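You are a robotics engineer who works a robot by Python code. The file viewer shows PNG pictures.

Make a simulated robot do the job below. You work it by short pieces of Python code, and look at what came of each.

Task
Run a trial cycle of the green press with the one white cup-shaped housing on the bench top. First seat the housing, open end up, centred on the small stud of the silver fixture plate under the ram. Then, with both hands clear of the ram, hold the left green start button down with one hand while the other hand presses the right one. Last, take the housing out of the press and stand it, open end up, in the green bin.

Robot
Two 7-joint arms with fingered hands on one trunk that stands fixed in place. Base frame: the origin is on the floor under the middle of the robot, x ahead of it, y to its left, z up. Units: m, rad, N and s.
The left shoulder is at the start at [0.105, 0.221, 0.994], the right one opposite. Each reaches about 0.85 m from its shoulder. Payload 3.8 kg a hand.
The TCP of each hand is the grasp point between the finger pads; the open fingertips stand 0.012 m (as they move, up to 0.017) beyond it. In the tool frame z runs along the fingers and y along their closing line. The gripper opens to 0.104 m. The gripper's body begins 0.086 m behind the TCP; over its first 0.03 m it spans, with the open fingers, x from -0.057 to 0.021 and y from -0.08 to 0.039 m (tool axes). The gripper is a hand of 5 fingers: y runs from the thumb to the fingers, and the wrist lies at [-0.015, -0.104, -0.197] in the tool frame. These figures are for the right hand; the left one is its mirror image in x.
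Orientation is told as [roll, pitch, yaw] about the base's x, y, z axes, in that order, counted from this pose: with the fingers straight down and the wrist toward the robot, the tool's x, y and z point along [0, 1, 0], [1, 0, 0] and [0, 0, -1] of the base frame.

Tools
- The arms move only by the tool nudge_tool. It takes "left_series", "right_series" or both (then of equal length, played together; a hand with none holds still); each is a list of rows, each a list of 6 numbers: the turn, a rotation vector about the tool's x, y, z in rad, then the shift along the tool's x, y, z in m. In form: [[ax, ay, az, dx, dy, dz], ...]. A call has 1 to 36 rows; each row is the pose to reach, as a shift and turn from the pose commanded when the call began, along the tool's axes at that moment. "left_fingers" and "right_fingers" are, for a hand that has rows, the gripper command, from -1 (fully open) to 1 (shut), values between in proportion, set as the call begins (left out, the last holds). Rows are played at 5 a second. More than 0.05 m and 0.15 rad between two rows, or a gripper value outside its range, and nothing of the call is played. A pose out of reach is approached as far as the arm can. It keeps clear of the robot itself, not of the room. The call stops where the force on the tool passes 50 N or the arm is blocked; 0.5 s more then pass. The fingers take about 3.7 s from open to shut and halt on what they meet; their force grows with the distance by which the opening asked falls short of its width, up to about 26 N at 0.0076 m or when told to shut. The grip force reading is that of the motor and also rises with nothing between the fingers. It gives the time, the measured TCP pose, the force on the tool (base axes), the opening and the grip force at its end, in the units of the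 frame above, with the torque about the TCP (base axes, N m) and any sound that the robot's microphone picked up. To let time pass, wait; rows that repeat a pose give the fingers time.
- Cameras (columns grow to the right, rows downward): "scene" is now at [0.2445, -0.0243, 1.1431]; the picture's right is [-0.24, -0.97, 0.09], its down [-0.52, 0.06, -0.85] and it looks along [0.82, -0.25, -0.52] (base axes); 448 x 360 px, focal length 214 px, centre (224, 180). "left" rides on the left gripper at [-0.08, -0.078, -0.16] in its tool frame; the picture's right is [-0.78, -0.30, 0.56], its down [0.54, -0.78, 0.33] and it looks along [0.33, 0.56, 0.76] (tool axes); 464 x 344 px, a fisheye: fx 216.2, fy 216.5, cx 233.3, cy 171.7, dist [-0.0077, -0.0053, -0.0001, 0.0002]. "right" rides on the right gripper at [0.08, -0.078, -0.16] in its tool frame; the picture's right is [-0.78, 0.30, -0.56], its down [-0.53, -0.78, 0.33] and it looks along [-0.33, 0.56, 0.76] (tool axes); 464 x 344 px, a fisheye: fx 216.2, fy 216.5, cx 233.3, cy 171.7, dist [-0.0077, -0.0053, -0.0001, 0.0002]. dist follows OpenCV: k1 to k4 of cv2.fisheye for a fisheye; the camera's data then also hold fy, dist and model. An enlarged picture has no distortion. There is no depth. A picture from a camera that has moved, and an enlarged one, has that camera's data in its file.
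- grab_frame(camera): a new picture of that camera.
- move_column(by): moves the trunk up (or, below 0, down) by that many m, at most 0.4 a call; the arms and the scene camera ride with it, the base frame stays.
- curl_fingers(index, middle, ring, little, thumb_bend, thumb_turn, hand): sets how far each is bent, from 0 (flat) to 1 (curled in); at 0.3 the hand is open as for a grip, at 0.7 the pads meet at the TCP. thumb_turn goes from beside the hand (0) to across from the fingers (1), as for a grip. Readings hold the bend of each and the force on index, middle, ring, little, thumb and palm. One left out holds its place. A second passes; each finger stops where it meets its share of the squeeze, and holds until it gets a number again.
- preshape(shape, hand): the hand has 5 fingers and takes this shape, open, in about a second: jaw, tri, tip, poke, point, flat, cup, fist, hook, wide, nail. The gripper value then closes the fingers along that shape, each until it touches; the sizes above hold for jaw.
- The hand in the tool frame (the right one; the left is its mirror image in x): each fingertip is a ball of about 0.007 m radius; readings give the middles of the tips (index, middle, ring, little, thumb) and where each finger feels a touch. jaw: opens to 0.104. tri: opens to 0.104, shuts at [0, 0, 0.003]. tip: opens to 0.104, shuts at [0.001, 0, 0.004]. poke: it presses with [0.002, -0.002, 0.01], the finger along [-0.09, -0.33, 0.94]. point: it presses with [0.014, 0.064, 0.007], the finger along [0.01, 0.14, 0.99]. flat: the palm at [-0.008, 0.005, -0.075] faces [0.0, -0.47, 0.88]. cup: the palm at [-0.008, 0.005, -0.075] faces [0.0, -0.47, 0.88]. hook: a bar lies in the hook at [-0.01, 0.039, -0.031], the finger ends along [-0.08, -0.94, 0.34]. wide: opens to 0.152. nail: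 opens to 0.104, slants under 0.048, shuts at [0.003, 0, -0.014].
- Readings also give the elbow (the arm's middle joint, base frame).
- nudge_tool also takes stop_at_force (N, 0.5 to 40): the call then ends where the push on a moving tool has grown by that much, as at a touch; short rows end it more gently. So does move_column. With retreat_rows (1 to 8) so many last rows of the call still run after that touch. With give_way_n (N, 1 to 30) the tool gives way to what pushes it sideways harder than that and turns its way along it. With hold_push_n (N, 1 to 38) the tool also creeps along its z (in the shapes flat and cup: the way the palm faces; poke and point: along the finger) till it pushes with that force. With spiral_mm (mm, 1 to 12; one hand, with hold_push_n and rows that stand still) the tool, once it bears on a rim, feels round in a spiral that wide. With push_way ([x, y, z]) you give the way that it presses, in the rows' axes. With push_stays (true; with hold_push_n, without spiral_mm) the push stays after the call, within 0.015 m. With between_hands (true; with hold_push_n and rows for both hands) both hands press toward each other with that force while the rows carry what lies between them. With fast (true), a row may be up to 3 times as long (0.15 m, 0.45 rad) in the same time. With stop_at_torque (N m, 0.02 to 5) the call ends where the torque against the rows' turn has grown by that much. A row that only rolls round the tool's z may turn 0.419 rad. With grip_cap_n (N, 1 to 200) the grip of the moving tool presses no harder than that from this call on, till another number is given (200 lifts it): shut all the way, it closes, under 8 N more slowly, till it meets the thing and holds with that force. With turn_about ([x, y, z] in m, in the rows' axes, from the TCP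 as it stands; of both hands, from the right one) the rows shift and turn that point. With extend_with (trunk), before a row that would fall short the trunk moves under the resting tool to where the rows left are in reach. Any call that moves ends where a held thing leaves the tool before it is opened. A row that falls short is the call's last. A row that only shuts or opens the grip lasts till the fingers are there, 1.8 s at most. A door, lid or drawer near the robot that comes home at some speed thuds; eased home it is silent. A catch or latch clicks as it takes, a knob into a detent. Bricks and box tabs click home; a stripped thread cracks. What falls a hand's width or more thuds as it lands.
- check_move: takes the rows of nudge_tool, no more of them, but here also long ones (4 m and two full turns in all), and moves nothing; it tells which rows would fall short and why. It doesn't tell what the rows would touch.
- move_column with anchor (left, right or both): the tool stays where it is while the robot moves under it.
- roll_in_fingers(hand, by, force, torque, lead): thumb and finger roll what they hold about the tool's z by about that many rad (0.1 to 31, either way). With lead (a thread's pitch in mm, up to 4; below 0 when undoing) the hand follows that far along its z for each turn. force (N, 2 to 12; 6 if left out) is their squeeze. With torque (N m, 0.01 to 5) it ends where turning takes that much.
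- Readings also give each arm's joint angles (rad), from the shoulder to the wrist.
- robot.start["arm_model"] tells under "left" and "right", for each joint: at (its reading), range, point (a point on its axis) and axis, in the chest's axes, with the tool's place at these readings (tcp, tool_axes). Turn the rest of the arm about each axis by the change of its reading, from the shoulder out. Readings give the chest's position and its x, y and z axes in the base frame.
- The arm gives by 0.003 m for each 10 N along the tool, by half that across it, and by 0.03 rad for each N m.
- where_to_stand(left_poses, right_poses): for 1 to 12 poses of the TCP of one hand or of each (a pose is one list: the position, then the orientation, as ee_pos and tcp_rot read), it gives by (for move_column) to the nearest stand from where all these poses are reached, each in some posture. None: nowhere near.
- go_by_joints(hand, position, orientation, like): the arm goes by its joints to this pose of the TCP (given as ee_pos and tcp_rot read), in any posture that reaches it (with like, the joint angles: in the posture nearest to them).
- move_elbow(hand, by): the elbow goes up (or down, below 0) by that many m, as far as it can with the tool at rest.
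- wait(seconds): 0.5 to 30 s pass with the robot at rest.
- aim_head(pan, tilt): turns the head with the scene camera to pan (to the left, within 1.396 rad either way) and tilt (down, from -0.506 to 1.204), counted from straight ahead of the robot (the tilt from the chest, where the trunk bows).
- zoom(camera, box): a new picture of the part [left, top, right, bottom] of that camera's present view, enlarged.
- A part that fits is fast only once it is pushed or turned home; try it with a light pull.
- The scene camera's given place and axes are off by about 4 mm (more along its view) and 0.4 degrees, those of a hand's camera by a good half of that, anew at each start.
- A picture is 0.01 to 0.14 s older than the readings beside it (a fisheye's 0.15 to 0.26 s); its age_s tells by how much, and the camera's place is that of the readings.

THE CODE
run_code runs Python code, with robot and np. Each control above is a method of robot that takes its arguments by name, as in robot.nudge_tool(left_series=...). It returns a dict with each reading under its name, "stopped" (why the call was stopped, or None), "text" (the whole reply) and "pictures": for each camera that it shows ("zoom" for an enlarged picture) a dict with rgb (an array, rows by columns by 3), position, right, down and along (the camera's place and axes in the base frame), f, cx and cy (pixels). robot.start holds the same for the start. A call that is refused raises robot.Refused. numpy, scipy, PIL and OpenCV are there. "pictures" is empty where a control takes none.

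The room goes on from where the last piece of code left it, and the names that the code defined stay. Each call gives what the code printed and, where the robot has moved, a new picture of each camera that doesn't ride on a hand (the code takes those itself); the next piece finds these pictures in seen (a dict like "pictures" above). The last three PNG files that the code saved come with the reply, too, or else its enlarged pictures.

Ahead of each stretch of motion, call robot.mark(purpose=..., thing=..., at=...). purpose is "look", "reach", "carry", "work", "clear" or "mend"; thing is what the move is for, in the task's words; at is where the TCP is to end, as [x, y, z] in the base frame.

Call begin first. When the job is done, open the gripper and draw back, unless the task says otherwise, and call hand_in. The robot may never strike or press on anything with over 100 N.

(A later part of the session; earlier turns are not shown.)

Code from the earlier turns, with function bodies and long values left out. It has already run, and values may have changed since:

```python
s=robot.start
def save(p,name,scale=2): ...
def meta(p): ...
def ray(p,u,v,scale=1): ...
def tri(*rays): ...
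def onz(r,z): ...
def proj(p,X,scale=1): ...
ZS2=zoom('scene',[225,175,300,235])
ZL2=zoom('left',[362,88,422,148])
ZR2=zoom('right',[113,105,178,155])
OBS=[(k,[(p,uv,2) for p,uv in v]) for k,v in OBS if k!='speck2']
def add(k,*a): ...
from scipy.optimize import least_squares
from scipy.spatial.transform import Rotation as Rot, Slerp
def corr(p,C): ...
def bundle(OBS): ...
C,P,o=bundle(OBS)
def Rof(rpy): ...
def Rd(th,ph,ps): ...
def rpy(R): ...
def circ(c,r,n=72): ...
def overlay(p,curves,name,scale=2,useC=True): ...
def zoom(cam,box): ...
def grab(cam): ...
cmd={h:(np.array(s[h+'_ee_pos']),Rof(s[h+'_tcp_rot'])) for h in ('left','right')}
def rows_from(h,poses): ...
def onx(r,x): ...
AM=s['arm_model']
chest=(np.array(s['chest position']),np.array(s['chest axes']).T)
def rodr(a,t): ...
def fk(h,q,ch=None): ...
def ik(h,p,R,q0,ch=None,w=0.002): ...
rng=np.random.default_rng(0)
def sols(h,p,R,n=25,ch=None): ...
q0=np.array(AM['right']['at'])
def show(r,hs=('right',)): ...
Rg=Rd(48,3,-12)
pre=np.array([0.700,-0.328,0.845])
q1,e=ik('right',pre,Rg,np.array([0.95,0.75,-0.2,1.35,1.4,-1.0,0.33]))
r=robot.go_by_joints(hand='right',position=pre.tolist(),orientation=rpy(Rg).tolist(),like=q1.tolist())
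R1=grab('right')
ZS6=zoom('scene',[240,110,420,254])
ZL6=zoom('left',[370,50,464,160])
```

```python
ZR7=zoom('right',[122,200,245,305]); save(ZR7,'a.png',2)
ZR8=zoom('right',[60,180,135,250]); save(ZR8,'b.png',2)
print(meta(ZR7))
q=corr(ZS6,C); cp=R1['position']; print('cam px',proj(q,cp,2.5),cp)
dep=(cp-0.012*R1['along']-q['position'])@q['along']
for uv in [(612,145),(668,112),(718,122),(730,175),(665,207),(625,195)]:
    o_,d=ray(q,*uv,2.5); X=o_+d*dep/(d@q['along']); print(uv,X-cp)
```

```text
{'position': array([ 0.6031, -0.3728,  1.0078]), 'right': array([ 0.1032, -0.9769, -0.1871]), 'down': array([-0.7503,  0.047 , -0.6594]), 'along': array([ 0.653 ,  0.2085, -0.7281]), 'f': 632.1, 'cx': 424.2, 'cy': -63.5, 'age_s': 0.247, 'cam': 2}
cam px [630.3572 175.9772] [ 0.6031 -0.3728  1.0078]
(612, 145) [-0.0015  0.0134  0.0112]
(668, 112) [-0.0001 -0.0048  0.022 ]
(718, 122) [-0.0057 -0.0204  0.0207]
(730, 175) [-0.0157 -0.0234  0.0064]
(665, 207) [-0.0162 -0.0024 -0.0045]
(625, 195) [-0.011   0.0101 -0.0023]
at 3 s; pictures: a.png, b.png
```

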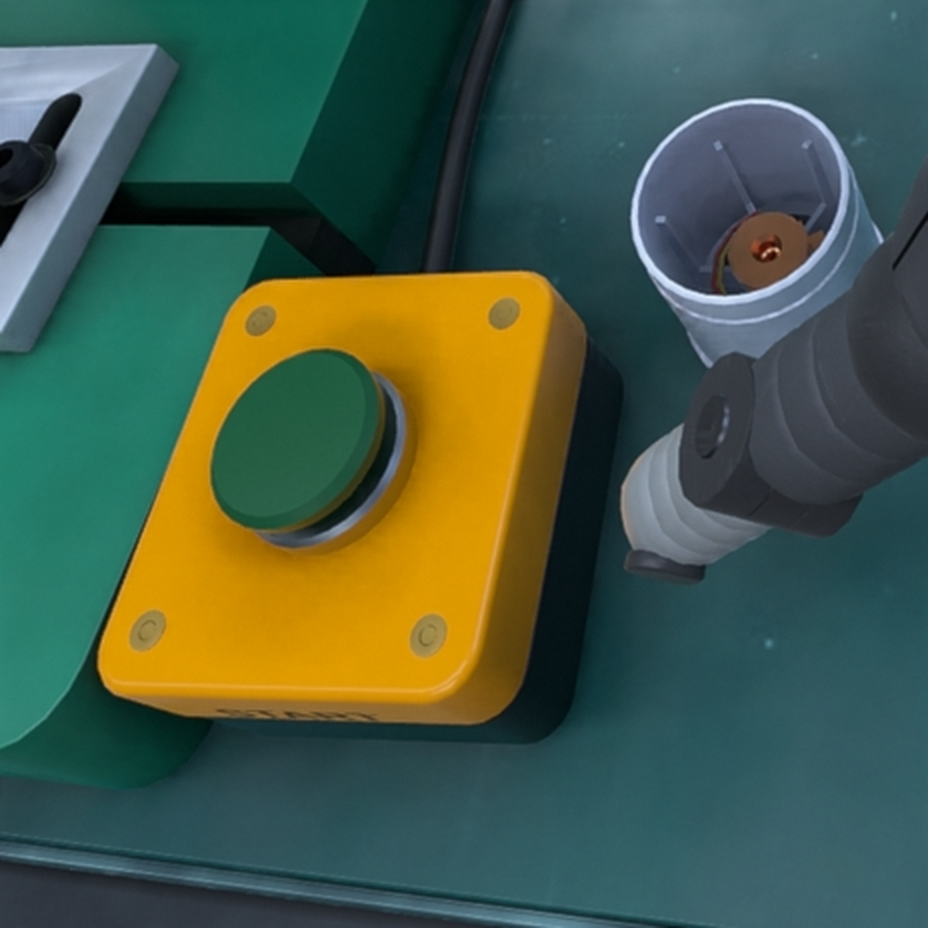

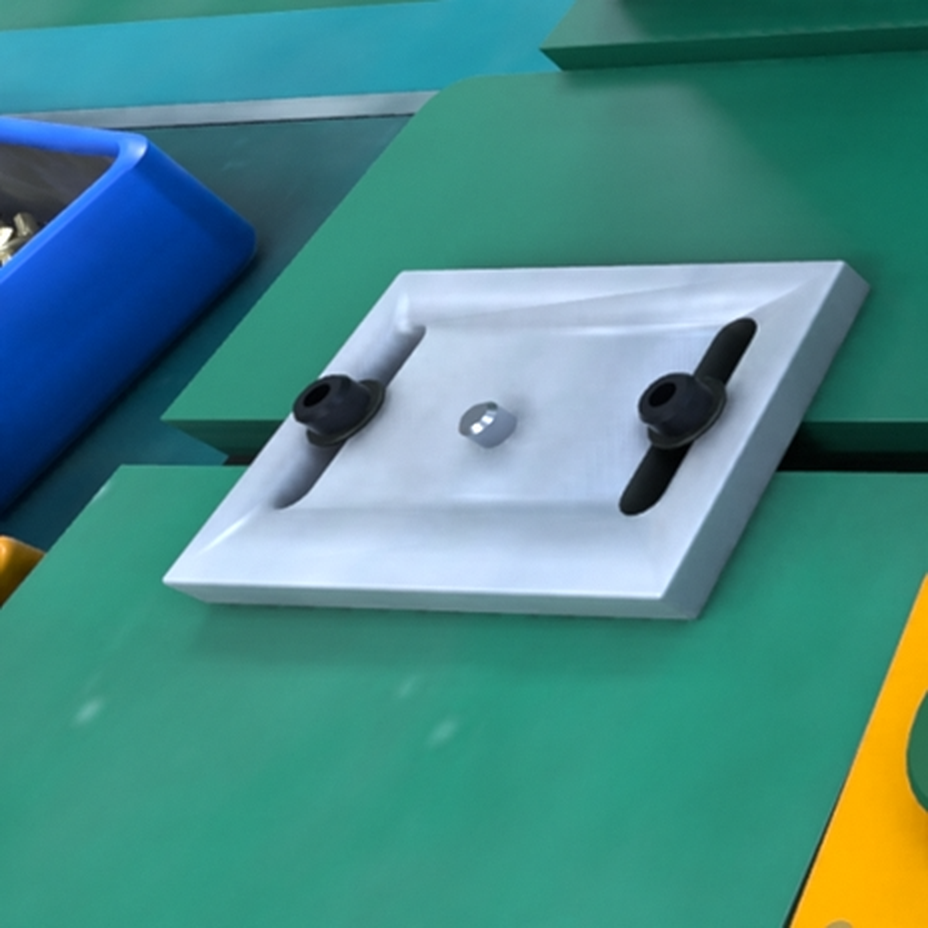

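```python
D=dict(OBS)
for k,uv in {'s_bl':(260,320),'s_br':(504,313),'s_fr':(428,635),'s_fl':(147,630),'btnR':(292,437),'speck':(769,644)}.items():
    print(k,proj(corr(ZR7,C),P[k],2)-uv); D[k].append((ZR7,uv,2))
for k,uv in {'BL':(401,271),'BR':(843,260),'FR':(662,598),'FL':(163,581),'stud':(476,418),'boltL':(316,395),'boltR':(665,393)}.items():
    print(k,proj(corr(ZR8,C),P[k],2)-uv); D[k].append((ZR8,uv,2))
add('core',(ZL2,(400,411),2),(ZR2,(686,552),2),(ZR7,(767,248),2))
C,P,o=bundle(OBS)
print(C,np.sqrt(np.mean(o.fun**2)))
for k in P: print(k,P[k])
ct=P['cuptop']
overlay(ZR7,[circ(ct,0.0212),circ([ct[0],ct[1],0.753],0.023)],'a.png')
st=P['stud']
overlay(ZR8,[circ(st,0.0028,20),circ([st[0],st[1],P['FR'][2]],0.004,20)],'b.png')
```

```text
s_bl [-20.2621  10.9128]
s_br [-20.8836  11.3084]
s_fr [-24.7236  13.4119]
s_fl [-23.3604  12.6004]
btnR [-23.6064  10.0095]
speck [-21.4396  12.0437]
BL [-19.6145   8.8464]
BR [-19.8753  10.7496]
FR [-25.047   10.6307]
FL [-22.8394  11.1166]
stud [-19.4033  10.1905]
boltL [-24.8708   9.4294]
boltR [-27.1675  11.3386]
[[ 0.0005 -0.0004 -0.008  -0.0028 -0.      0.0051]
 [ 0.0019 -0.0015  0.0006  0.0024 -0.0012  0.003 ]
 [-0.0025  0.0039  0.0023  0.0005  0.0035 -0.0015]] 0.5960317386609469
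BL [ 0.7425 -0.0506  0.7995]
BR [ 0.7424 -0.1583  0.7996]
FR [ 0.6759 -0.1581  0.7991]
FL [ 0.6759 -0.0509  0.7995]
stud [ 0.7056 -0.1032  0.805 ]
boltL [ 0.7093 -0.0651  0.8073]
boltR [ 0.7095 -0.1436  0.807 ]
hole [ 0.7899 -0.1826  0.7903]
s_bl [ 0.6822 -0.2086  0.793 ]
s_br [ 0.6847 -0.2588  0.793 ]
s_fr [ 0.6327 -0.2613  0.793 ]
s_fl [ 0.6301 -0.2113  0.7932]
btnR [ 0.6571 -0.235   0.8082]
cuptop [ 0.7084 -0.2995  0.7926]
speck [ 0.6427 -0.305   0.7477]
l_bl [0.6774 0.0631 0.7926]
l_br [0.6787 0.0128 0.7928]
l_fr [0.6264 0.011  0.7929]
l_fl [0.625  0.0612 0.7929]
btnL [0.6516 0.0366 0.8082]
lamp1 [ 0.635  -0.1971  1.1562]
lampR [ 0.635  -0.2361  1.1201]
lamp2 [ 0.6351 -0.2351  1.1564]
cb_s1 [ 0.6352 -0.1837  1.0863]
cb_s2 [ 0.6352 -0.2499  1.0861]
cb_FR [ 0.6368 -0.2582  1.0785]
cb_FL [ 0.6384 -0.1775  1.0775]
lab_TL [ 0.6356 -0.0564  1.0908]
lab_TR [ 0.635  -0.1449  1.0914]
lab_BR [ 0.6352 -0.1445  1.0586]
lab_BL [ 0.6355 -0.0564  1.0586]
ram [ 0.7064 -0.1033  0.9466]
bin_A [ 0.7104 -0.4495  0.8229]
bin_B [ 0.6199 -0.5368  0.8232]
bin_C [ 0.7481 -0.6672  0.8233]
bin_D [ 0.837  -0.5782  0.8234]
bin_Ab [ 0.7093 -0.4565  0.7481]
bin_Bb [ 0.6259 -0.5366  0.7506]
core [ 0.7093 -0.2998  0.7681]
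at 3 s; pictures: a.png, b.png
```

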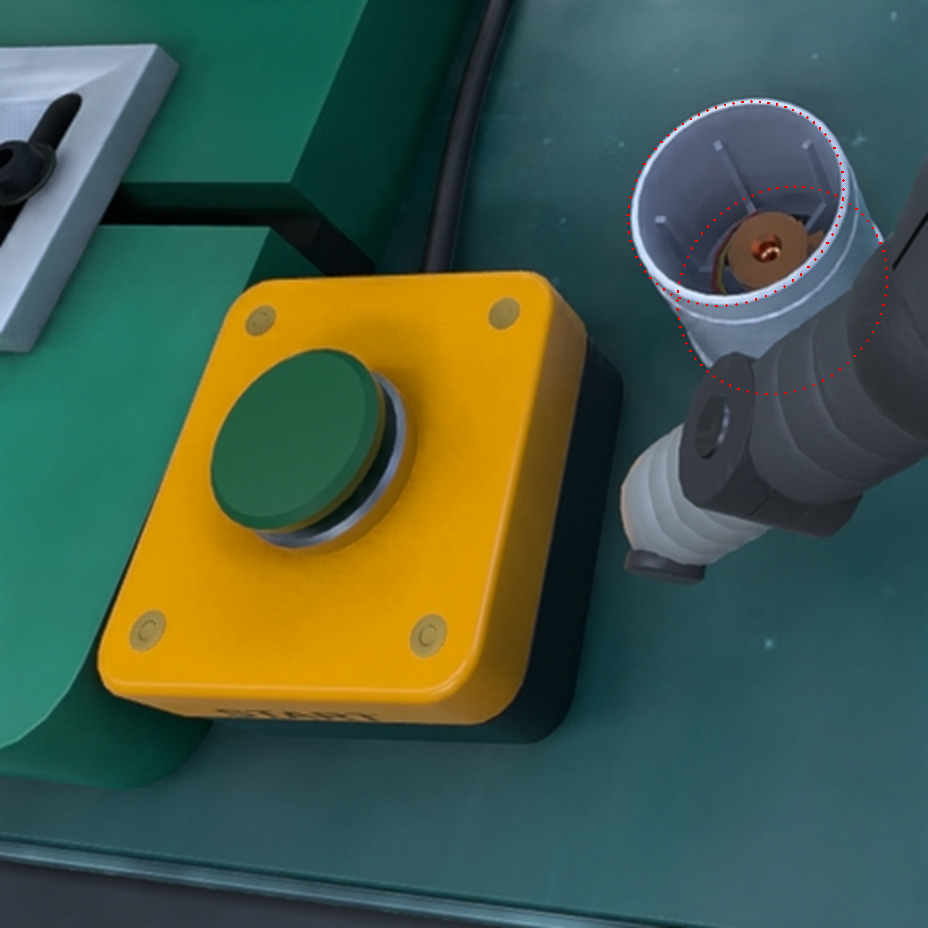

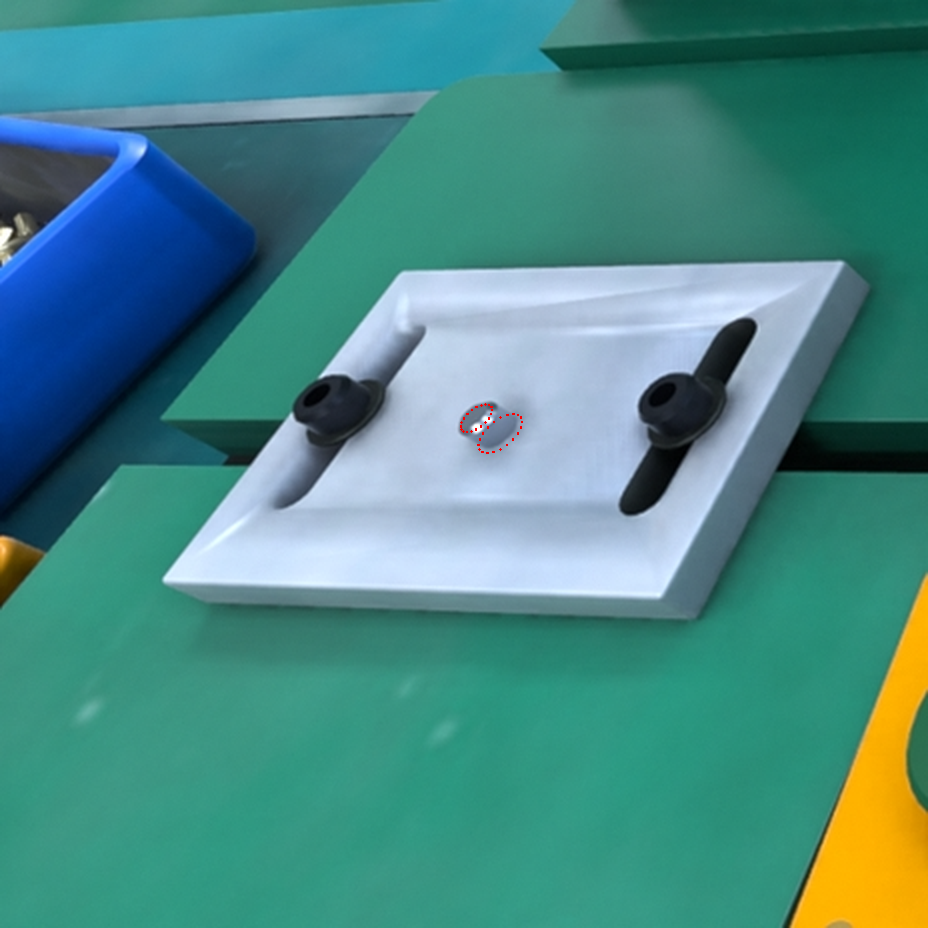

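```python
def gv(w): return float(np.clip(1-2*w/0.104,-1,1))
from scipy.interpolate import CubicSpline, PchipInterpolator
def path(h,wps,n=None,vmax=0.035,wmax=0.12):
    W=[cmd[h]]+[(np.array(p,float),R) for p,R in wps]
    R0_=W[0][1]
    Y=np.array([np.r_[p,Rot.from_matrix(R0_.T@R).as_rotvec()] for p,R in W])
    seg=[max(np.linalg.norm(W[i+1][0]-W[i][0])/vmax,Rot.from_matrix(W[i][1].T@W[i+1][1]).magnitude()/wmax,1e-3) for i in range(len(W)-1)]
    S=np.r_[0,np.cumsum(seg)]
    f=PchipInterpolator(S/S[-1],Y)
    n=n or int(np.ceil(S[-1]*1.35))+1
    t=np.arange(1,n+1)/n
    a=0.25; vv=1/(1-a)
    u=np.where(t<a,vv*t*t/(2*a),np.where(t>1-a,1-vv*(1-t)**2/(2*a),vv*(t-a/2)))
    return [(y[:3],R0_@Rot.from_rotvec(y[3:]).as_matrix()) for y in f(u)]
def run(right=None,left=None,quiet=False,**kw):
    global last
    a={}
    if right: a['right_series']=rows_from('right',right)
    if left: a['left_series']=rows_from('left',left)
    r=robot.nudge_tool(**a,**kw); last=r
    for h,ps in (('right',right),('left',left)):
        if ps:
            m=np.array(r[h+'_ee_pos'])
            if r['stopped'] or 'hold_push_n' in kw or 'give_way_n' in kw or np.linalg.norm(m-ps[-1][0])>0.006: cmd[h]=(m,Rof(r[h+'_tcp_rot']))
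            else: cmd[h]=ps[-1]
    if not quiet: show(r,[h for h,ps in (('right',right),('left',left)) if ps])
    return r
cup=np.array([0.7085,-0.2993])
ad=np.array([np.sin(np.radians(12)),np.cos(np.radians(12))])
G=np.r_[cup-0.004*ad,0.7835]
r=run(right=path('right',[(G,Rg)],n=7),right_fingers=gv(0.064))
print(r['pictures'].keys())
ZR9=zoom('right',[165,140,295,270])
Rm=Rof(r['right_tcp_rot']); pm=np.array(r['right_ee_pos'])
tips=[pm+Rm@t for t in r['right_fingertips']]; print(np.array(tips))
overlay(ZR9,[circ(ct,0.0212),tips],'a.png')
ZS9=zoom('scene',[235,160,325,232]); overlay(ZS9,[tips],'b.png')
```

```text
t 5.2 stopped None
right_ee_pos: [0.7078, -0.3036, 0.782]
right_tcp_rot: [0.834, -0.052, -0.212]
right_contact_force: [-0.1, 1.5, 0.3]
right_torque: [-0.01, 0.0, 0.0]
right_finger_gap: 0.064
right_gripper_force: 0.1
right_shape: tri
right_bend: [0.45, 0.45, 0.95, 0.96, 0.46, 0.99]
right_finger forces: [0.0, 0.1, 0.1, 0.0, 0.0, 0.0]
right_fingertips: [[0.0084, 0.0386, 0.0033], [-0.0089, 0.04, 0.0044], [-0.0248, -0.0067, -0.0546], [-0.0371, -0.0087, -0.0613], [0.0004, -0.0398, 0.0032]]
right_joint angles: [0.956, 0.871, -0.375, 1.377, 1.475, -0.853, 0.417]
right_elbow: [0.2401, -0.4346, 0.8472]
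right joints allow a turn about the tool's z of: [1.92, -1.047]
trunk travel left (down, up): [-0.094, 0.362]
chest position: [0.0672, 0.0001, 1.0075]
chest axes: [[0.9423, 0.0, -0.3348], [0.0, 1.0, 0.0001], [0.3348, -0.0001, 0.9423]]
head pan, tilt: [-0.26, 0.216]
dict_keys([])
[[ 0.747  -0.3038  0.788 ]
 [ 0.7468 -0.3148  0.7745]
 [ 0.6883 -0.3578  0.7999]
 [ 0.6838 -0.3704  0.7952]
 [ 0.6696 -0.2927  0.7781]]
at 5 s; pictures: scene, a.png, b.png
```

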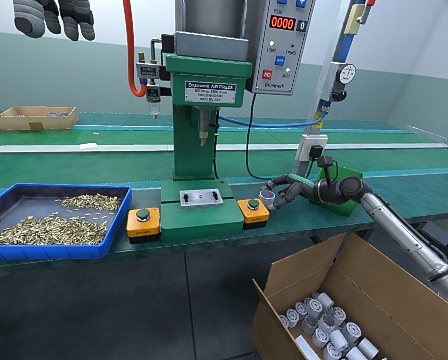

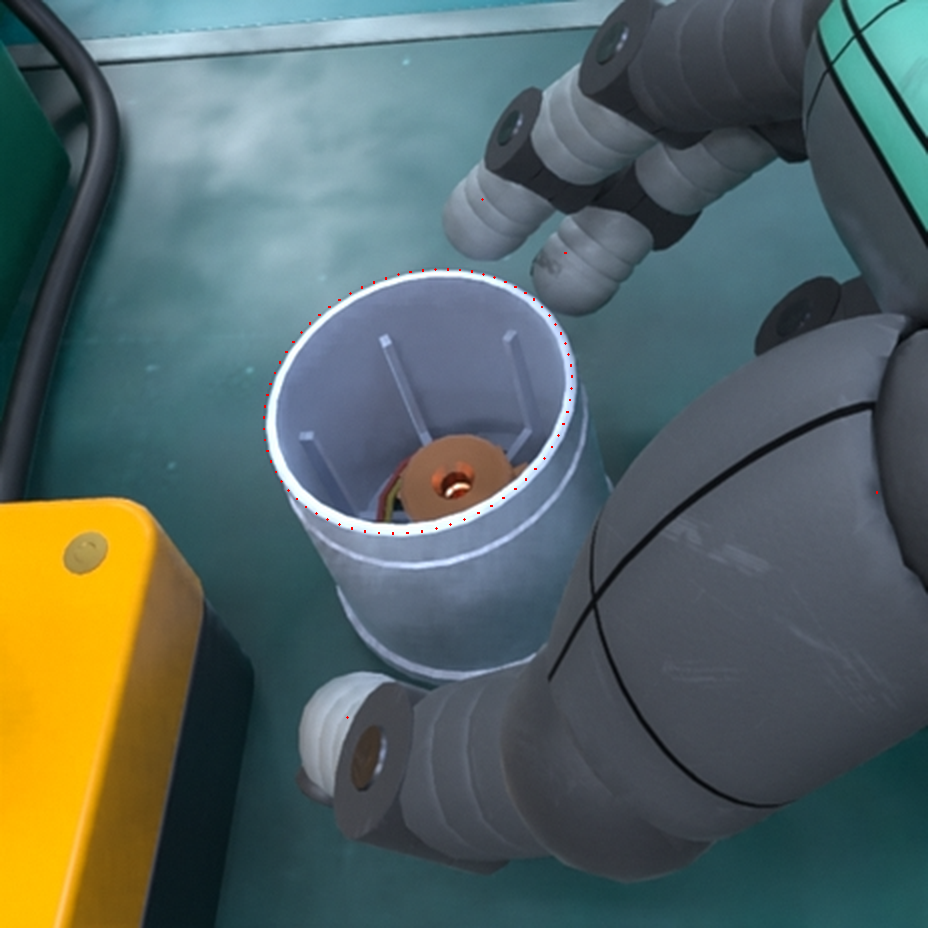

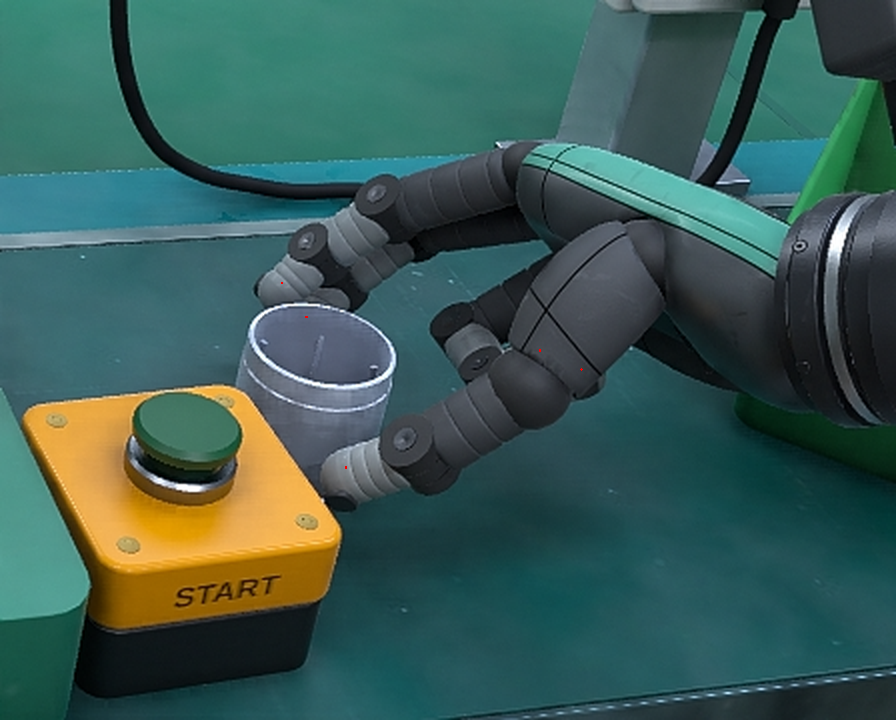

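```python
G=G+np.array([0.0012,0.003,0.0])
r=run(right=[(G,Rg)]*7,right_fingers=1.0,grip_cap_n=12)
ZR10=zoom('right',[165,140,295,270])
Rm=Rof(r['right_tcp_rot']); pm=np.array(r['right_ee_pos'])
tips=[pm+Rm@t for t in r['right_fingertips']]; print(np.array(tips))
overlay(ZR10,[circ(ct,0.0212),tips],'a.png')
ZS10=zoom('scene',[235,160,325,232]); overlay(ZS10,[circ(ct,0.0212),tips],'b.png')
```

```text
t 7.0 stopped None
right_ee_pos: [0.7094, -0.3011, 0.7832]
right_tcp_rot: [0.834, -0.052, -0.212]
right_contact_force: [0.5, -0.1, 0.5]
right_mean force: [0.02, -0.08, 0.09]
right_torque: [-0.02, 0.03, 0.0]
right_finger_gap: 0.0372
right_gripper_force: 11.6
right_shape: tri
right_bend: [0.56, 0.56, 0.98, 0.99, 0.55, 1.0]
right_finger forces: [5.9, 5.7, 0.0, 0.0, 11.5, 0.0]
right_fingertips: [[0.0087, 0.0255, 0.004], [-0.0083, 0.0249, 0.0038], [-0.0251, -0.0064, -0.0606], [-0.036, -0.008, -0.0661], [0.0007, -0.0268, 0.0029]]
right_touch: [[0.0085, 0.02, 0.0041], [-0.0092, 0.0204, 0.004], -, -, [0.0, -0.0216, 0.0029]]
right_joint angles: [0.965, 0.864, -0.382, 1.374, 1.466, -0.853, 0.424]
right_elbow: [0.2438, -0.4382, 0.8483]
right joints allow a turn about the tool's z of: [1.92, -1.047]
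trunk travel left (down, up): [-0.094, 0.362]
chest position: [0.0673, 0.0001, 1.0074]
chest axes: [[0.9422, 0.0, -0.335], [0.0, 1.0, 0.0001], [0.335, -0.0001, 0.9422]]
head pan, tilt: [-0.26, 0.216]
[[ 0.736  -0.2978  0.7883]
 [ 0.7336 -0.3091  0.7758]
 [ 0.689  -0.3599  0.805 ]
 [ 0.6853 -0.3707  0.8005]
 [ 0.6839 -0.2929  0.7804]]
at 7 s; pictures: scene, a.png, b.png
```

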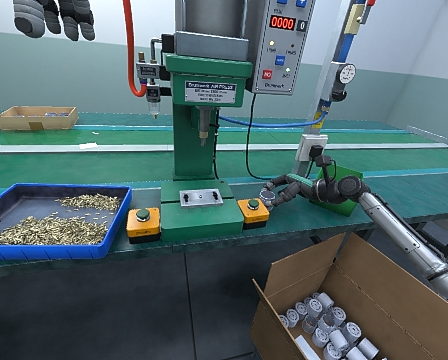

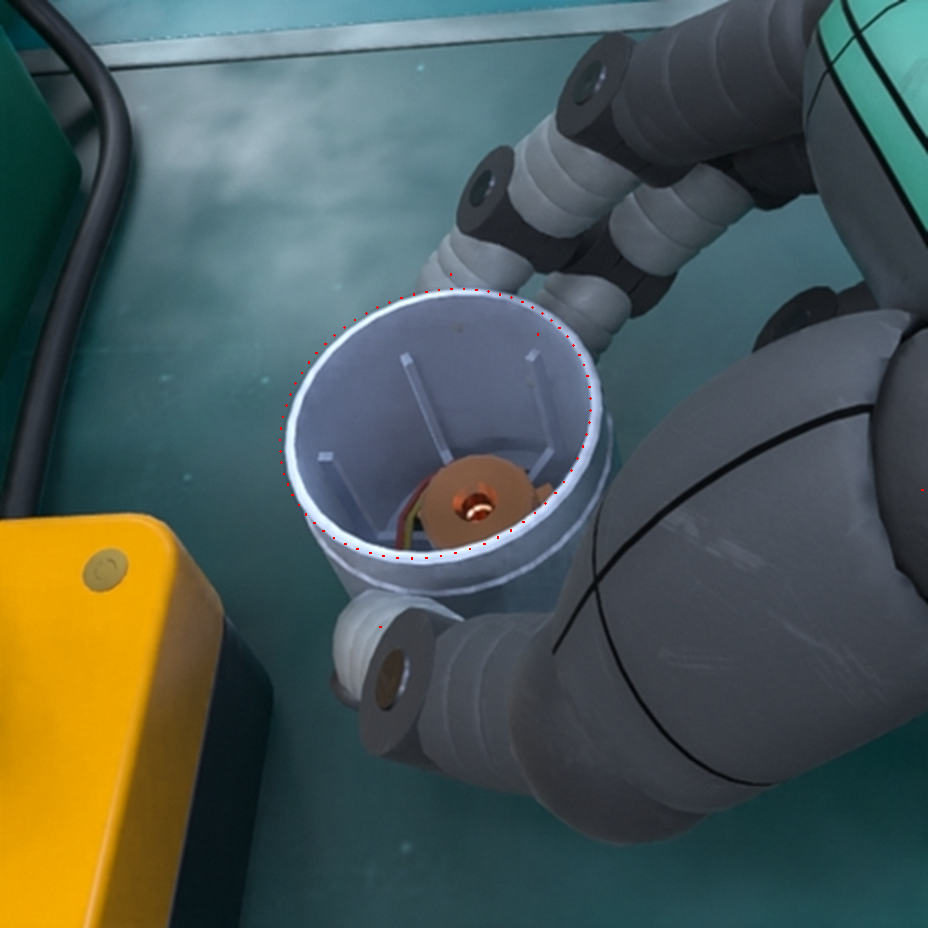

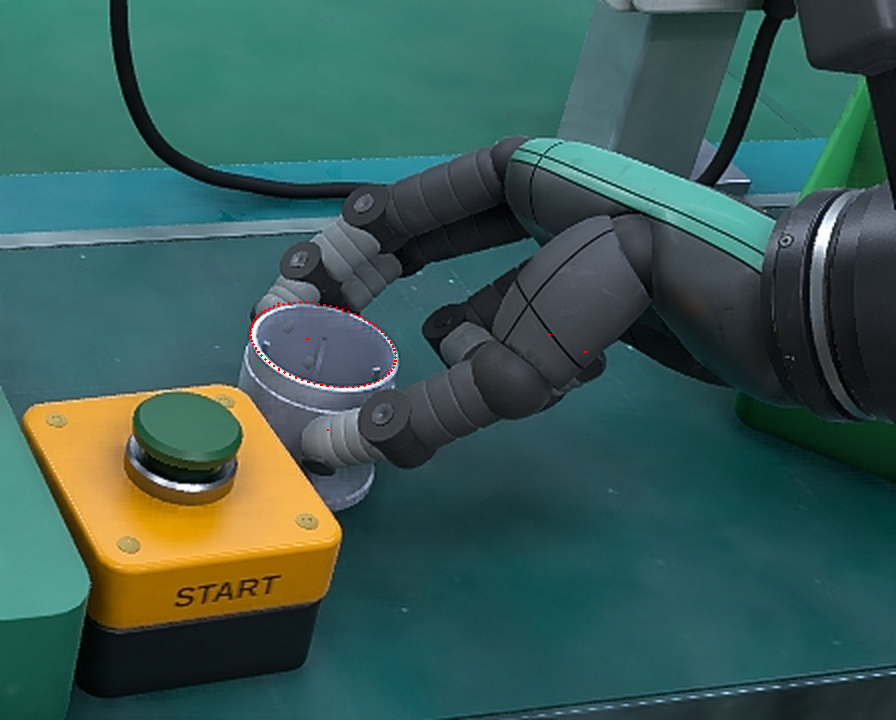

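```python
Gm=pm.copy(); RGm=Rm.copy()
robot.mark(purpose='carry',thing='white housing onto the stud of the fixture plate',at=[0.706,-0.104,0.835])
r=run(right=path('right',[([0.7095,-0.299,0.825],Rg),([0.708,-0.275,0.858],Rg),([0.706,-0.21,0.860],Rg),([0.705,-0.152,0.854],Rg)],n=11))
R2=grab('right'); save(R2,'a.png',2)
ZR11=zoom('right',[150,140,290,280]); save(ZR11,'b.png',2)
ZS11=zoom('scene',[175,160,250,220]); save(ZS11,'c.png',2)
```

```text
t 9.5 stopped None
right_ee_pos: [0.7063, -0.1527, 0.8527]
right_tcp_rot: [0.834, -0.052, -0.212]
right_contact_force: [-0.5, 0.0, -0.3]
right_torque: [0.01, 0.0, -0.04]
right_finger_gap: 0.0369
right_gripper_force: 11.6
right_shape: tri
right_bend: [0.56, 0.56, 1.0, 1.0, 0.55, 1.0]
right_finger forces: [5.9, 5.8, 0.0, 0.0, 11.8, 0.0]
right_fingertips: [[0.0087, 0.0255, 0.004], [-0.0083, 0.0249, 0.0038], [-0.0247, -0.0051, -0.0658], [-0.037, -0.0069, -0.07], [0.0007, -0.0268, 0.0029]]
right_touch: [[0.0091, 0.0207, 0.0044], [-0.008, 0.0204, 0.0045], -, -, [0.0001, -0.0221, 0.0023]]
right_joint angles: [1.136, 0.745, -0.557, 1.649, 1.063, -0.935, 0.979]
right_elbow: [0.2828, -0.4073, 0.854]
right joints allow a turn about the tool's z of: [2.094, -1.92]
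trunk travel left (down, up): [-0.094, 0.362]
chest position: [0.0673, 0.0002, 1.0075]
chest axes: [[0.9422, 0.0, -0.3349], [0.0, 1.0, 0.0], [0.3349, 0.0, 0.9422]]
head pan, tilt: [-0.26, 0.216]
at 10 s; pictures: scene, a.png, b.png, c.png
```

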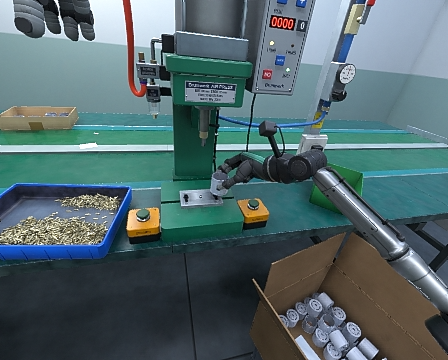

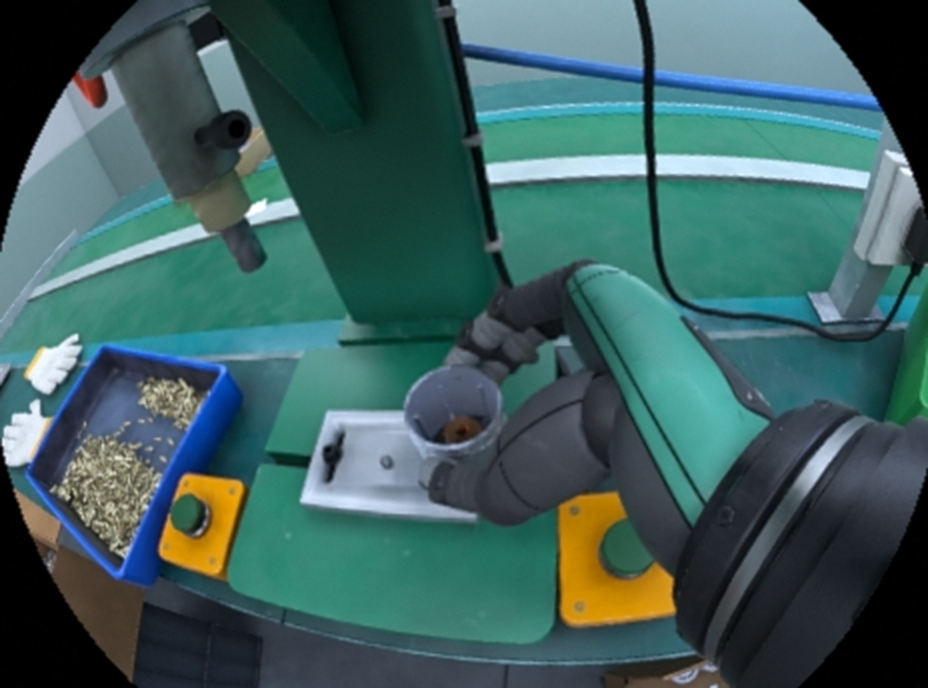

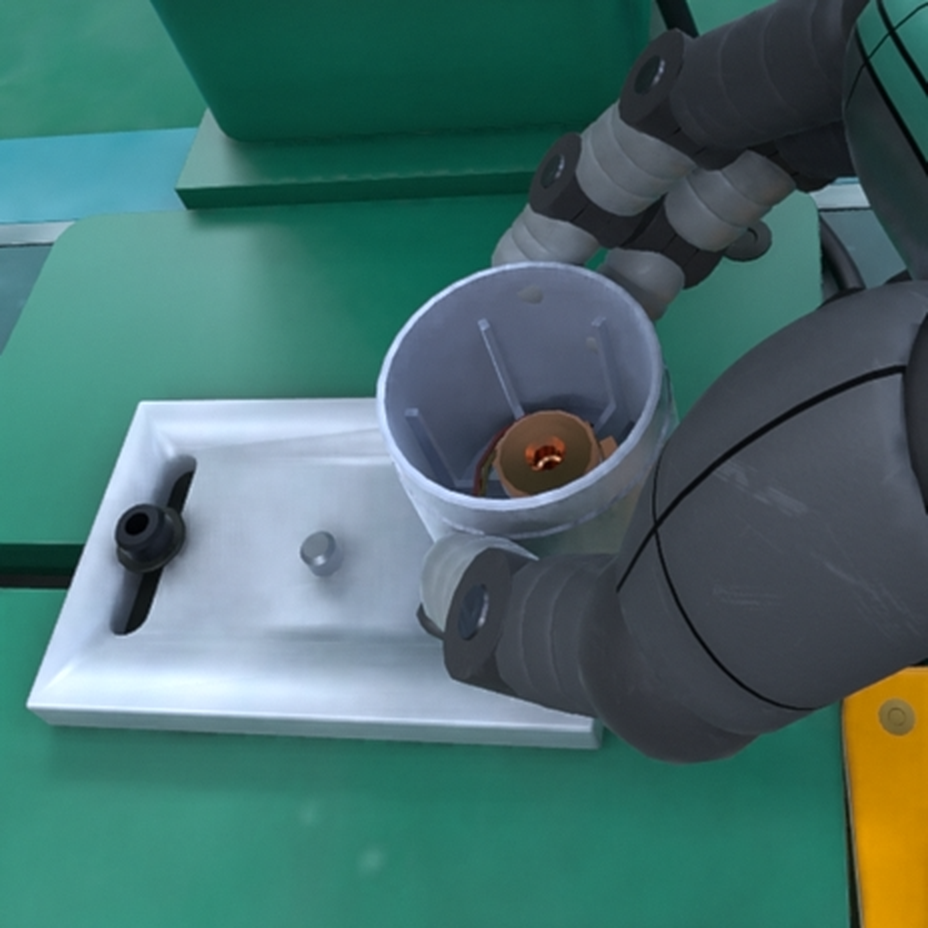

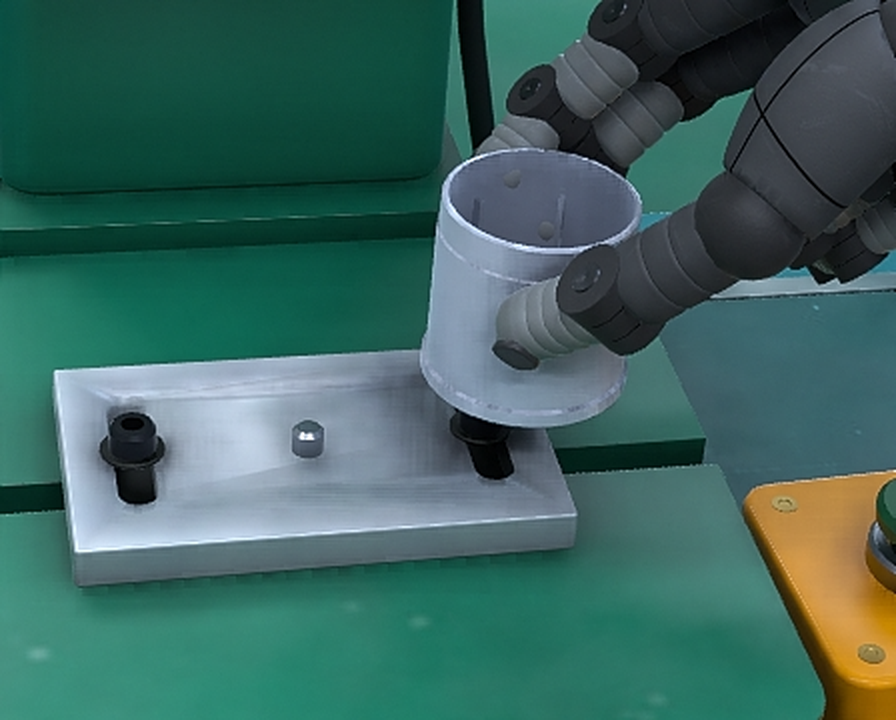

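```python
ZL11=zoom('left',[312,95,377,160]); save(ZL11,'a.png',2)
def reg(p,obs,s=2):
    q0=corr(p,C); sig=np.array([0.004]*3+[0.003]*3)
    def f(x):
        q=corr(q0,[x]*3); return np.r_[x/sig,np.concatenate([proj(q,P[k],s)-uv for k,uv in obs.items()])/1.2]
    o=least_squares(f,np.zeros(6),x_scale=0.003); print('reg',o.x,np.round(o.fun[6:]*1.2,1)); return corr(q0,[o.x]*3)
oR={'BL':(139,402),'FL':(26,708),'stud':(317,548),'boltL':(138,523),'s_bl':(897,716),'hole':(745,240)}
qR=reg(ZR11,oR)
oS={'BL':(54,371),'FL':(74,552),'FR':(576,514),'stud':(307,432),'boltL':(132,423),'s_bl':(784,504),'s_fl':(871,653)}
qS=reg(ZS11,oS)
rimR=[(377,400),(388,350),(420,308),(470,276),(540,262),(600,275),(645,315),(664,365),(655,415),(620,465),(570,496),(505,511),(440,497),(395,457)]
rimS=[(442,192),(460,165),(495,151),(530,149),(580,157),(620,176),(642,208),(540,252),(490,242),(455,219)]
baseS=[(420,362),(430,388),(460,412),(500,424),(540,427),(580,421),(612,404),(627,378)]
def fitcup(sets,c0,H=0.045,rt=0.0213,rb=0.0228):
    def f(x):
        c=x[:3]; n=np.r_[x[3:5],1]; n/=np.linalg.norm(n); r=[]
        for q,uvs,kind in sets:
            cc=c+n*(H if kind=='t' else 0); rr=rt if kind=='t' else rb
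            for uv in uvs:
                o_,d=ray(q,*uv,2); X=o_+d*((cc-o_)@n)/(d@n); r.append((np.linalg.norm(X-cc)-rr)*1000)
        return np.array(r)
    o=least_squares(f,np.r_[c0,0,0],x_scale=[.001]*3+[.02]*2); print('base',o.x[:3],'tilt deg',np.degrees(o.x[3:]),np.round(o.fun,1)); return o.x
x=fitcup([(qR,rimR,'t'),(qS,rimS,'t'),(qS,baseS,'b')],[0.706,-0.151,0.817])
print('stud',tri(ray(qR,317,548,2),ray(qS,307,432,2)),P['stud'])
print(last['right_ee_pos'],Gm)
```

```text
reg [ 0.005   0.0029 -0.0025  0.0026 -0.0002  0.0001] [ 0.9 -0.4  1.4 -0.6  0.2  0.4 -1.8  0.6  0.2  0.8 -0.9 -1.2]
reg [ 0.0013 -0.0018 -0.0001  0.0011  0.0009  0.0012] [-0.6 -0.3  1.8  0.2  0.2  1.5 -0.  -1.3 -1.1  0.3 -0.  -0.4 -0.3  0. ]
base [ 0.7099 -0.1521  0.8154] tilt deg [-3.3713 -2.0775] [ 0.  -0.2 -0.6 -0.9 -0.6  0.1  0.6  1.2  1.2  1.   0.6  0.6  0.5  0.1
  1.7  0.8  0.2 -0.5 -0.7 -0.5 -0.8 -1.7  0.4  1.3  0.2  0.4  0.1 -1.
 -1.5 -1.2 -0.2  1.1]
stud (array([ 0.7057, -0.1032,  0.8046]), array([0.1, 0.1])) [ 0.7056 -0.1032  0.805 ]
[0.7063, -0.1527, 0.8527] [ 0.7094 -0.3011  0.7832]
at 10 s; pictures: a.png
```

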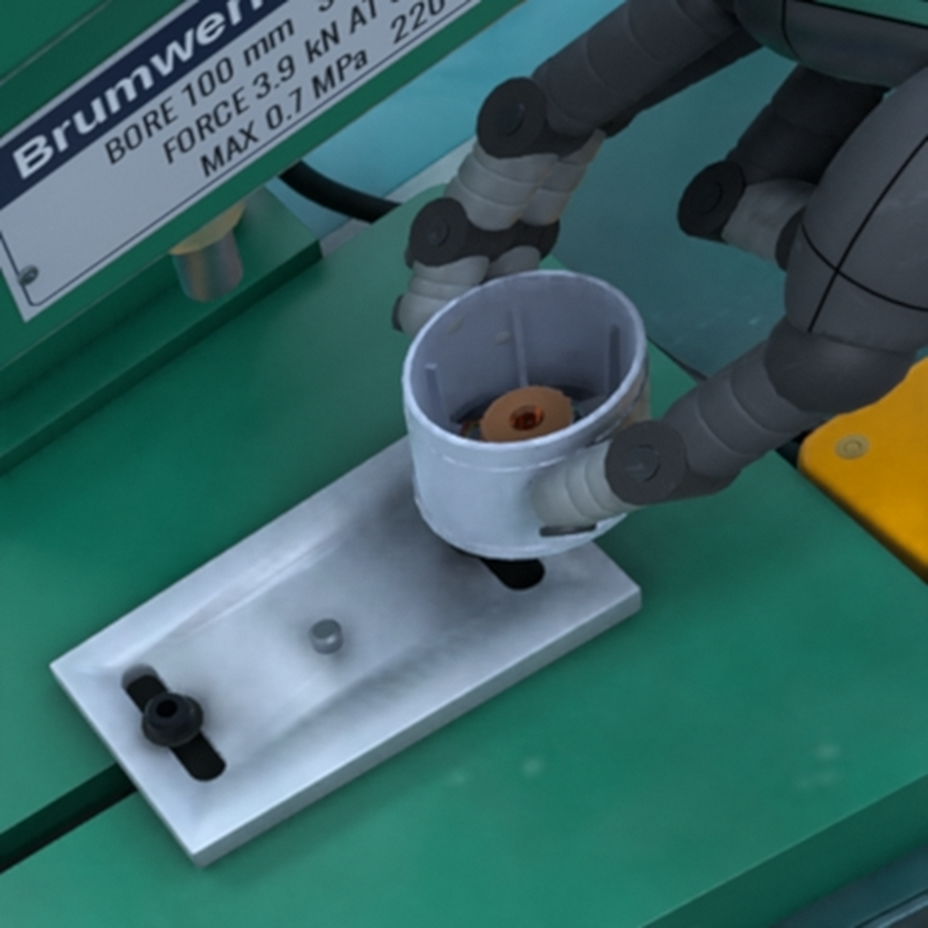

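```python
oL={'BL':(49,665),'FL':(197,853),'FR':(640,589),'stud':(326,632),'boltL':(167,709),'s_bl':(851,446)}
qL=reg(ZL11,oL)
rimL=[(402,378),(412,340),(445,305),(490,280),(550,270),(600,279),(635,305),(648,340),(636,380),(600,415),(550,440),(495,449),(445,438),(412,410)]
baseL=[(417,503),(440,535),(480,555),(520,559),(560,553),(600,536)]
def fitcup(sets,c0,dims=(0.045,0.0213,0.0228),free=True,tiltw=0):
    def f(x):
        c=x[:3]; n=np.r_[x[3:5],1]; n/=np.linalg.norm(n); r=[]; H,rt,rb=x[5:]
        for q,uvs,kind in sets:
            cc=c+n*(H if kind=='t' else 0); rr=rt if kind=='t' else rb
            for uv in uvs:
                o_,d=ray(q,*uv,2); X=o_+d*((cc-o_)@n)/(d@n); r.append((np.linalg.norm(X-cc)-rr)*1000)
        return np.r_[r,(x[5:]-dims)*(30 if free else 1e5),x[3:5]*tiltw]
    o=least_squares(f,np.r_[c0,0,0,dims],x_scale=[.001]*3+[.02]*2+[.001]*3); print('base',o.x[:3],'tilt deg',np.degrees(o.x[3:5]),'dims',o.x[5:],'rms',np.sqrt(np.mean(o.fun**2)).round(2)); return o.x
x=fitcup([(qR,rimR,'t'),(qS,rimS,'t'),(qS,baseS,'b'),(qL,rimL,'t'),(qL,baseL,'b')],[0.706,-0.151,0.817])
print('top',x[:3]+x[5]*np.r_[x[3:5],1])
print('core',tri(ray(qR,546,455,2),ray(qL,527,418,2)))
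# on the bench
xb=fitcup([(corr(ZR2,C),[(622,478),(806,525),(695,424),(738,583),(650,436),(780,462),(650,550),(790,562)],'t'),(corr(ZR2,C),[(574,572),(590,620),(630,656),(685,670),(730,657),(755,628)],'b'),
(corr(ZS2,C),[(417,218),(482,183),(595,250),(530,286),(560,203),(450,264)],'t'),(corr(ZS2,C),[(566,392),(555,415),(520,431)],'b'),
(corr(ZL2,C),[(317,378),(440,302),(515,348),(395,424)],'t'),(corr(ZL2,C),[(295,460),(492,440),(470,477),(420,505)],'b')],[0.708,-0.30,0.748],tiltw=100)
```

```text
reg [ 0.0008  0.0016  0.001  -0.001   0.0003  0.0006] [ 1.6 -0.1 -1.2  0.6 -0.  -0.1 -0.8 -0.2  0.3  0.   0.2 -0.2]
base [ 0.7075 -0.1527  0.8164] tilt deg [-0.8868 -2.2182] dims [0.0443 0.0219 0.0223] rms 0.99
top [ 0.7068 -0.1544  0.8606]
core (array([ 0.7053, -0.1548,  0.84  ]), array([0.2, 0.2]))
base [ 0.7093 -0.3001  0.7485] tilt deg [-0.0396  0.3243] dims [0.0434 0.0216 0.0232] rms 0.28
at 10 s; pictures: none, as the robot has not moved
```

```python
ZR12=zoom('right',[150,140,290,280]); save(ZR12,'a.png',2)
ZS12=zoom('scene',[175,160,250,220]); save(ZS12,'b.png',2)
ZL12=zoom('left',[312,95,377,160]); save(ZL12,'c.png',2)
for a,b in ((ZR11,ZR12),(ZS11,ZS12),(ZL11,ZL12)): print(a['position'],b['position'],a['age_s'],b['age_s'],np.abs(a['rgb'].astype(float)-b['rgb']).mean())
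```

```text
[ 0.6079 -0.1966  1.0156] [ 0.6079 -0.1966  1.0156] 0.23 0.23 4.908776753864447
[ 0.2445 -0.0242  1.1431] [ 0.2445 -0.0242  1.1431] 0.034 0.034 0.8228691302910053
[ 0.4441 -0.0158  1.3037] [ 0.4441 -0.0158  1.3037] 0.217 0.217 1.59922153686088
at 10 s; pictures: a.png, b.png, c.png
```

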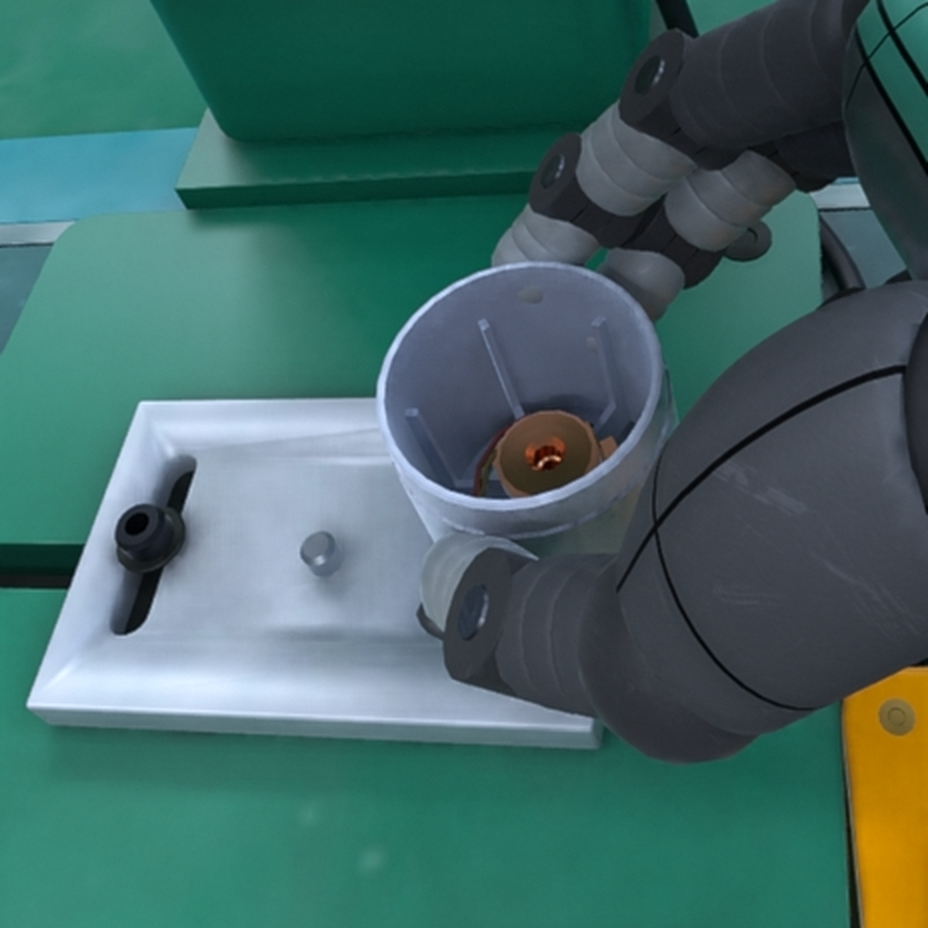

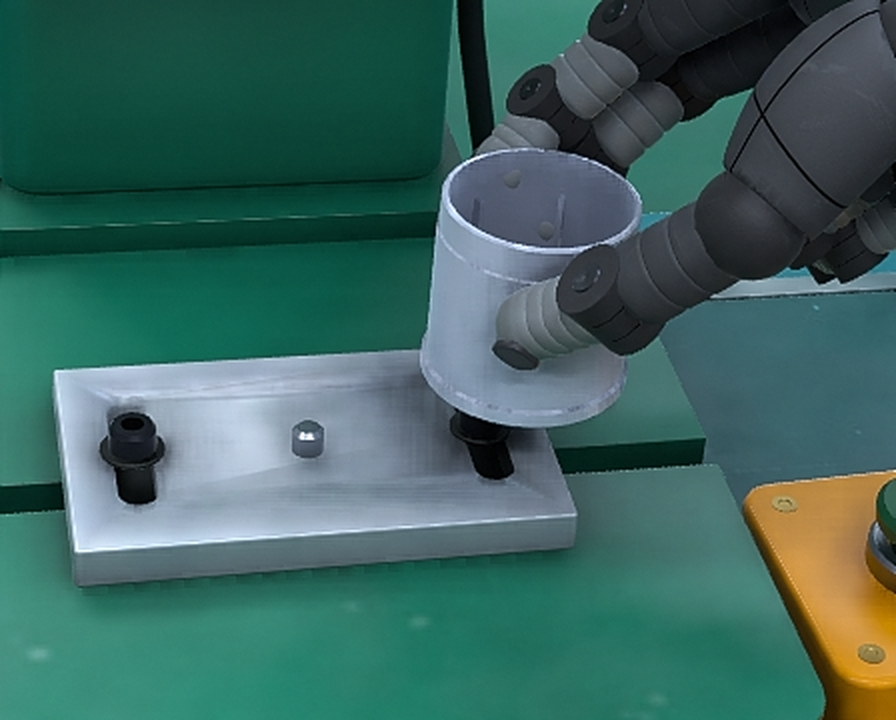

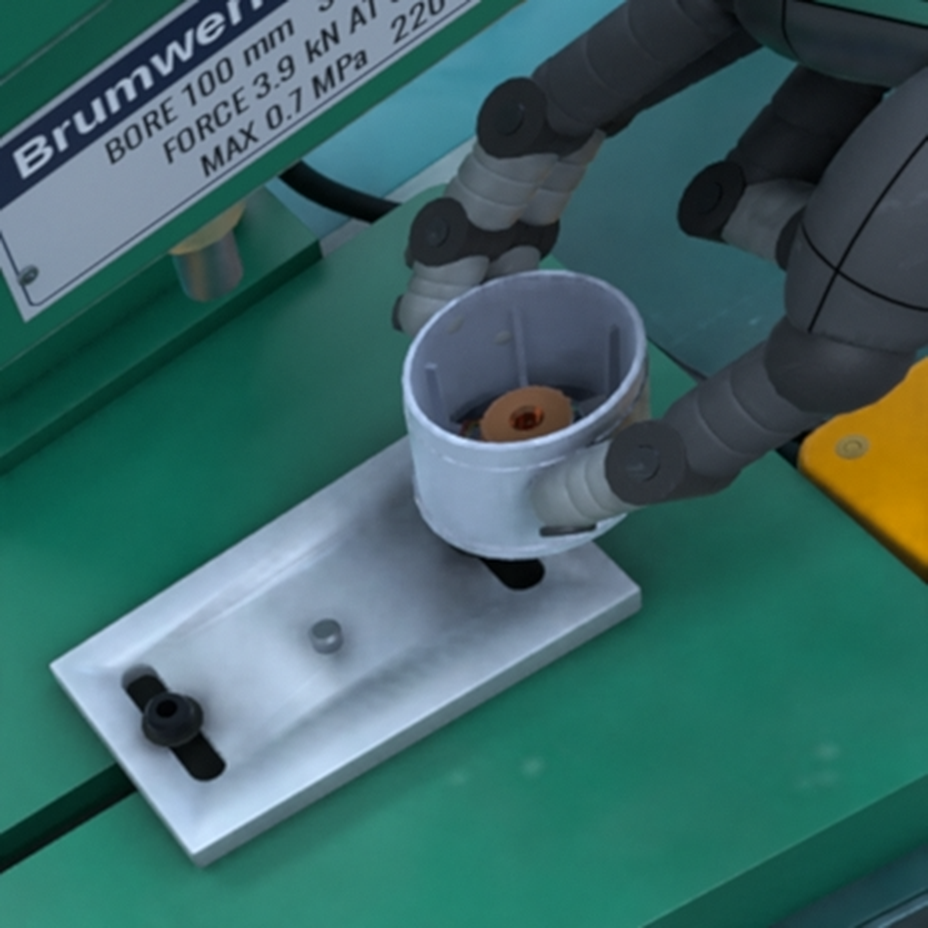

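```python
dims=(0.0434,0.0216,0.0232)
x1=fitcup([(qR,rimR,'t'),(qL,rimL,'t'),(qL,baseL,'b')],[0.706,-0.151,0.817],dims,free=False)
x2=fitcup([(qS,rimS,'t'),(qS,baseS,'b')],[0.706,-0.151,0.817],dims,free=False)
for sh in (0.002,0.003,0.0035,0.004,0.005):
    a=dict(qR);b=dict(qL);v=np.array([0,sh,-0.15*sh]);a['position']=qR['position']+v;b['position']=qL['position']+v
    print(sh,end=' ');x=fitcup([(a,rimR,'t'),(qS,rimS,'t'),(qS,baseS,'b'),(b,rimL,'t'),(b,baseL,'b')],[0.706,-0.151,0.817],dims)
```

```text
base [ 0.7054 -0.1545  0.8196] tilt deg [-0.2512 -0.9147] dims [0.0434 0.0216 0.0232] rms 0.21
base [ 0.7064 -0.1513  0.8182] tilt deg [-0.386  -0.6935] dims [0.0434 0.0216 0.0232] rms 0.18
0.002 base [ 0.7064 -0.1518  0.8177] tilt deg [-0.5212 -1.4201] dims [0.0438 0.0217 0.0227] rms 0.46
0.003 base [ 0.7059 -0.1513  0.8183] tilt deg [-0.3365 -0.9973] dims [0.0436 0.0216 0.023 ] rms 0.26
0.0035 base [ 0.7056 -0.151   0.8186] tilt deg [-0.2446 -0.7805] dims [0.0435 0.0216 0.0231] rms 0.22
0.004 base [ 0.7054 -0.1508  0.819 ] tilt deg [-0.1532 -0.5605] dims [0.0433 0.0216 0.0232] rms 0.26
0.005 base [ 0.7049 -0.1504  0.8196] tilt deg [ 0.0262 -0.1115] dims [0.0431 0.0215 0.0235] rms 0.47
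at 10 s; pictures: none, as the robot has not moved
```

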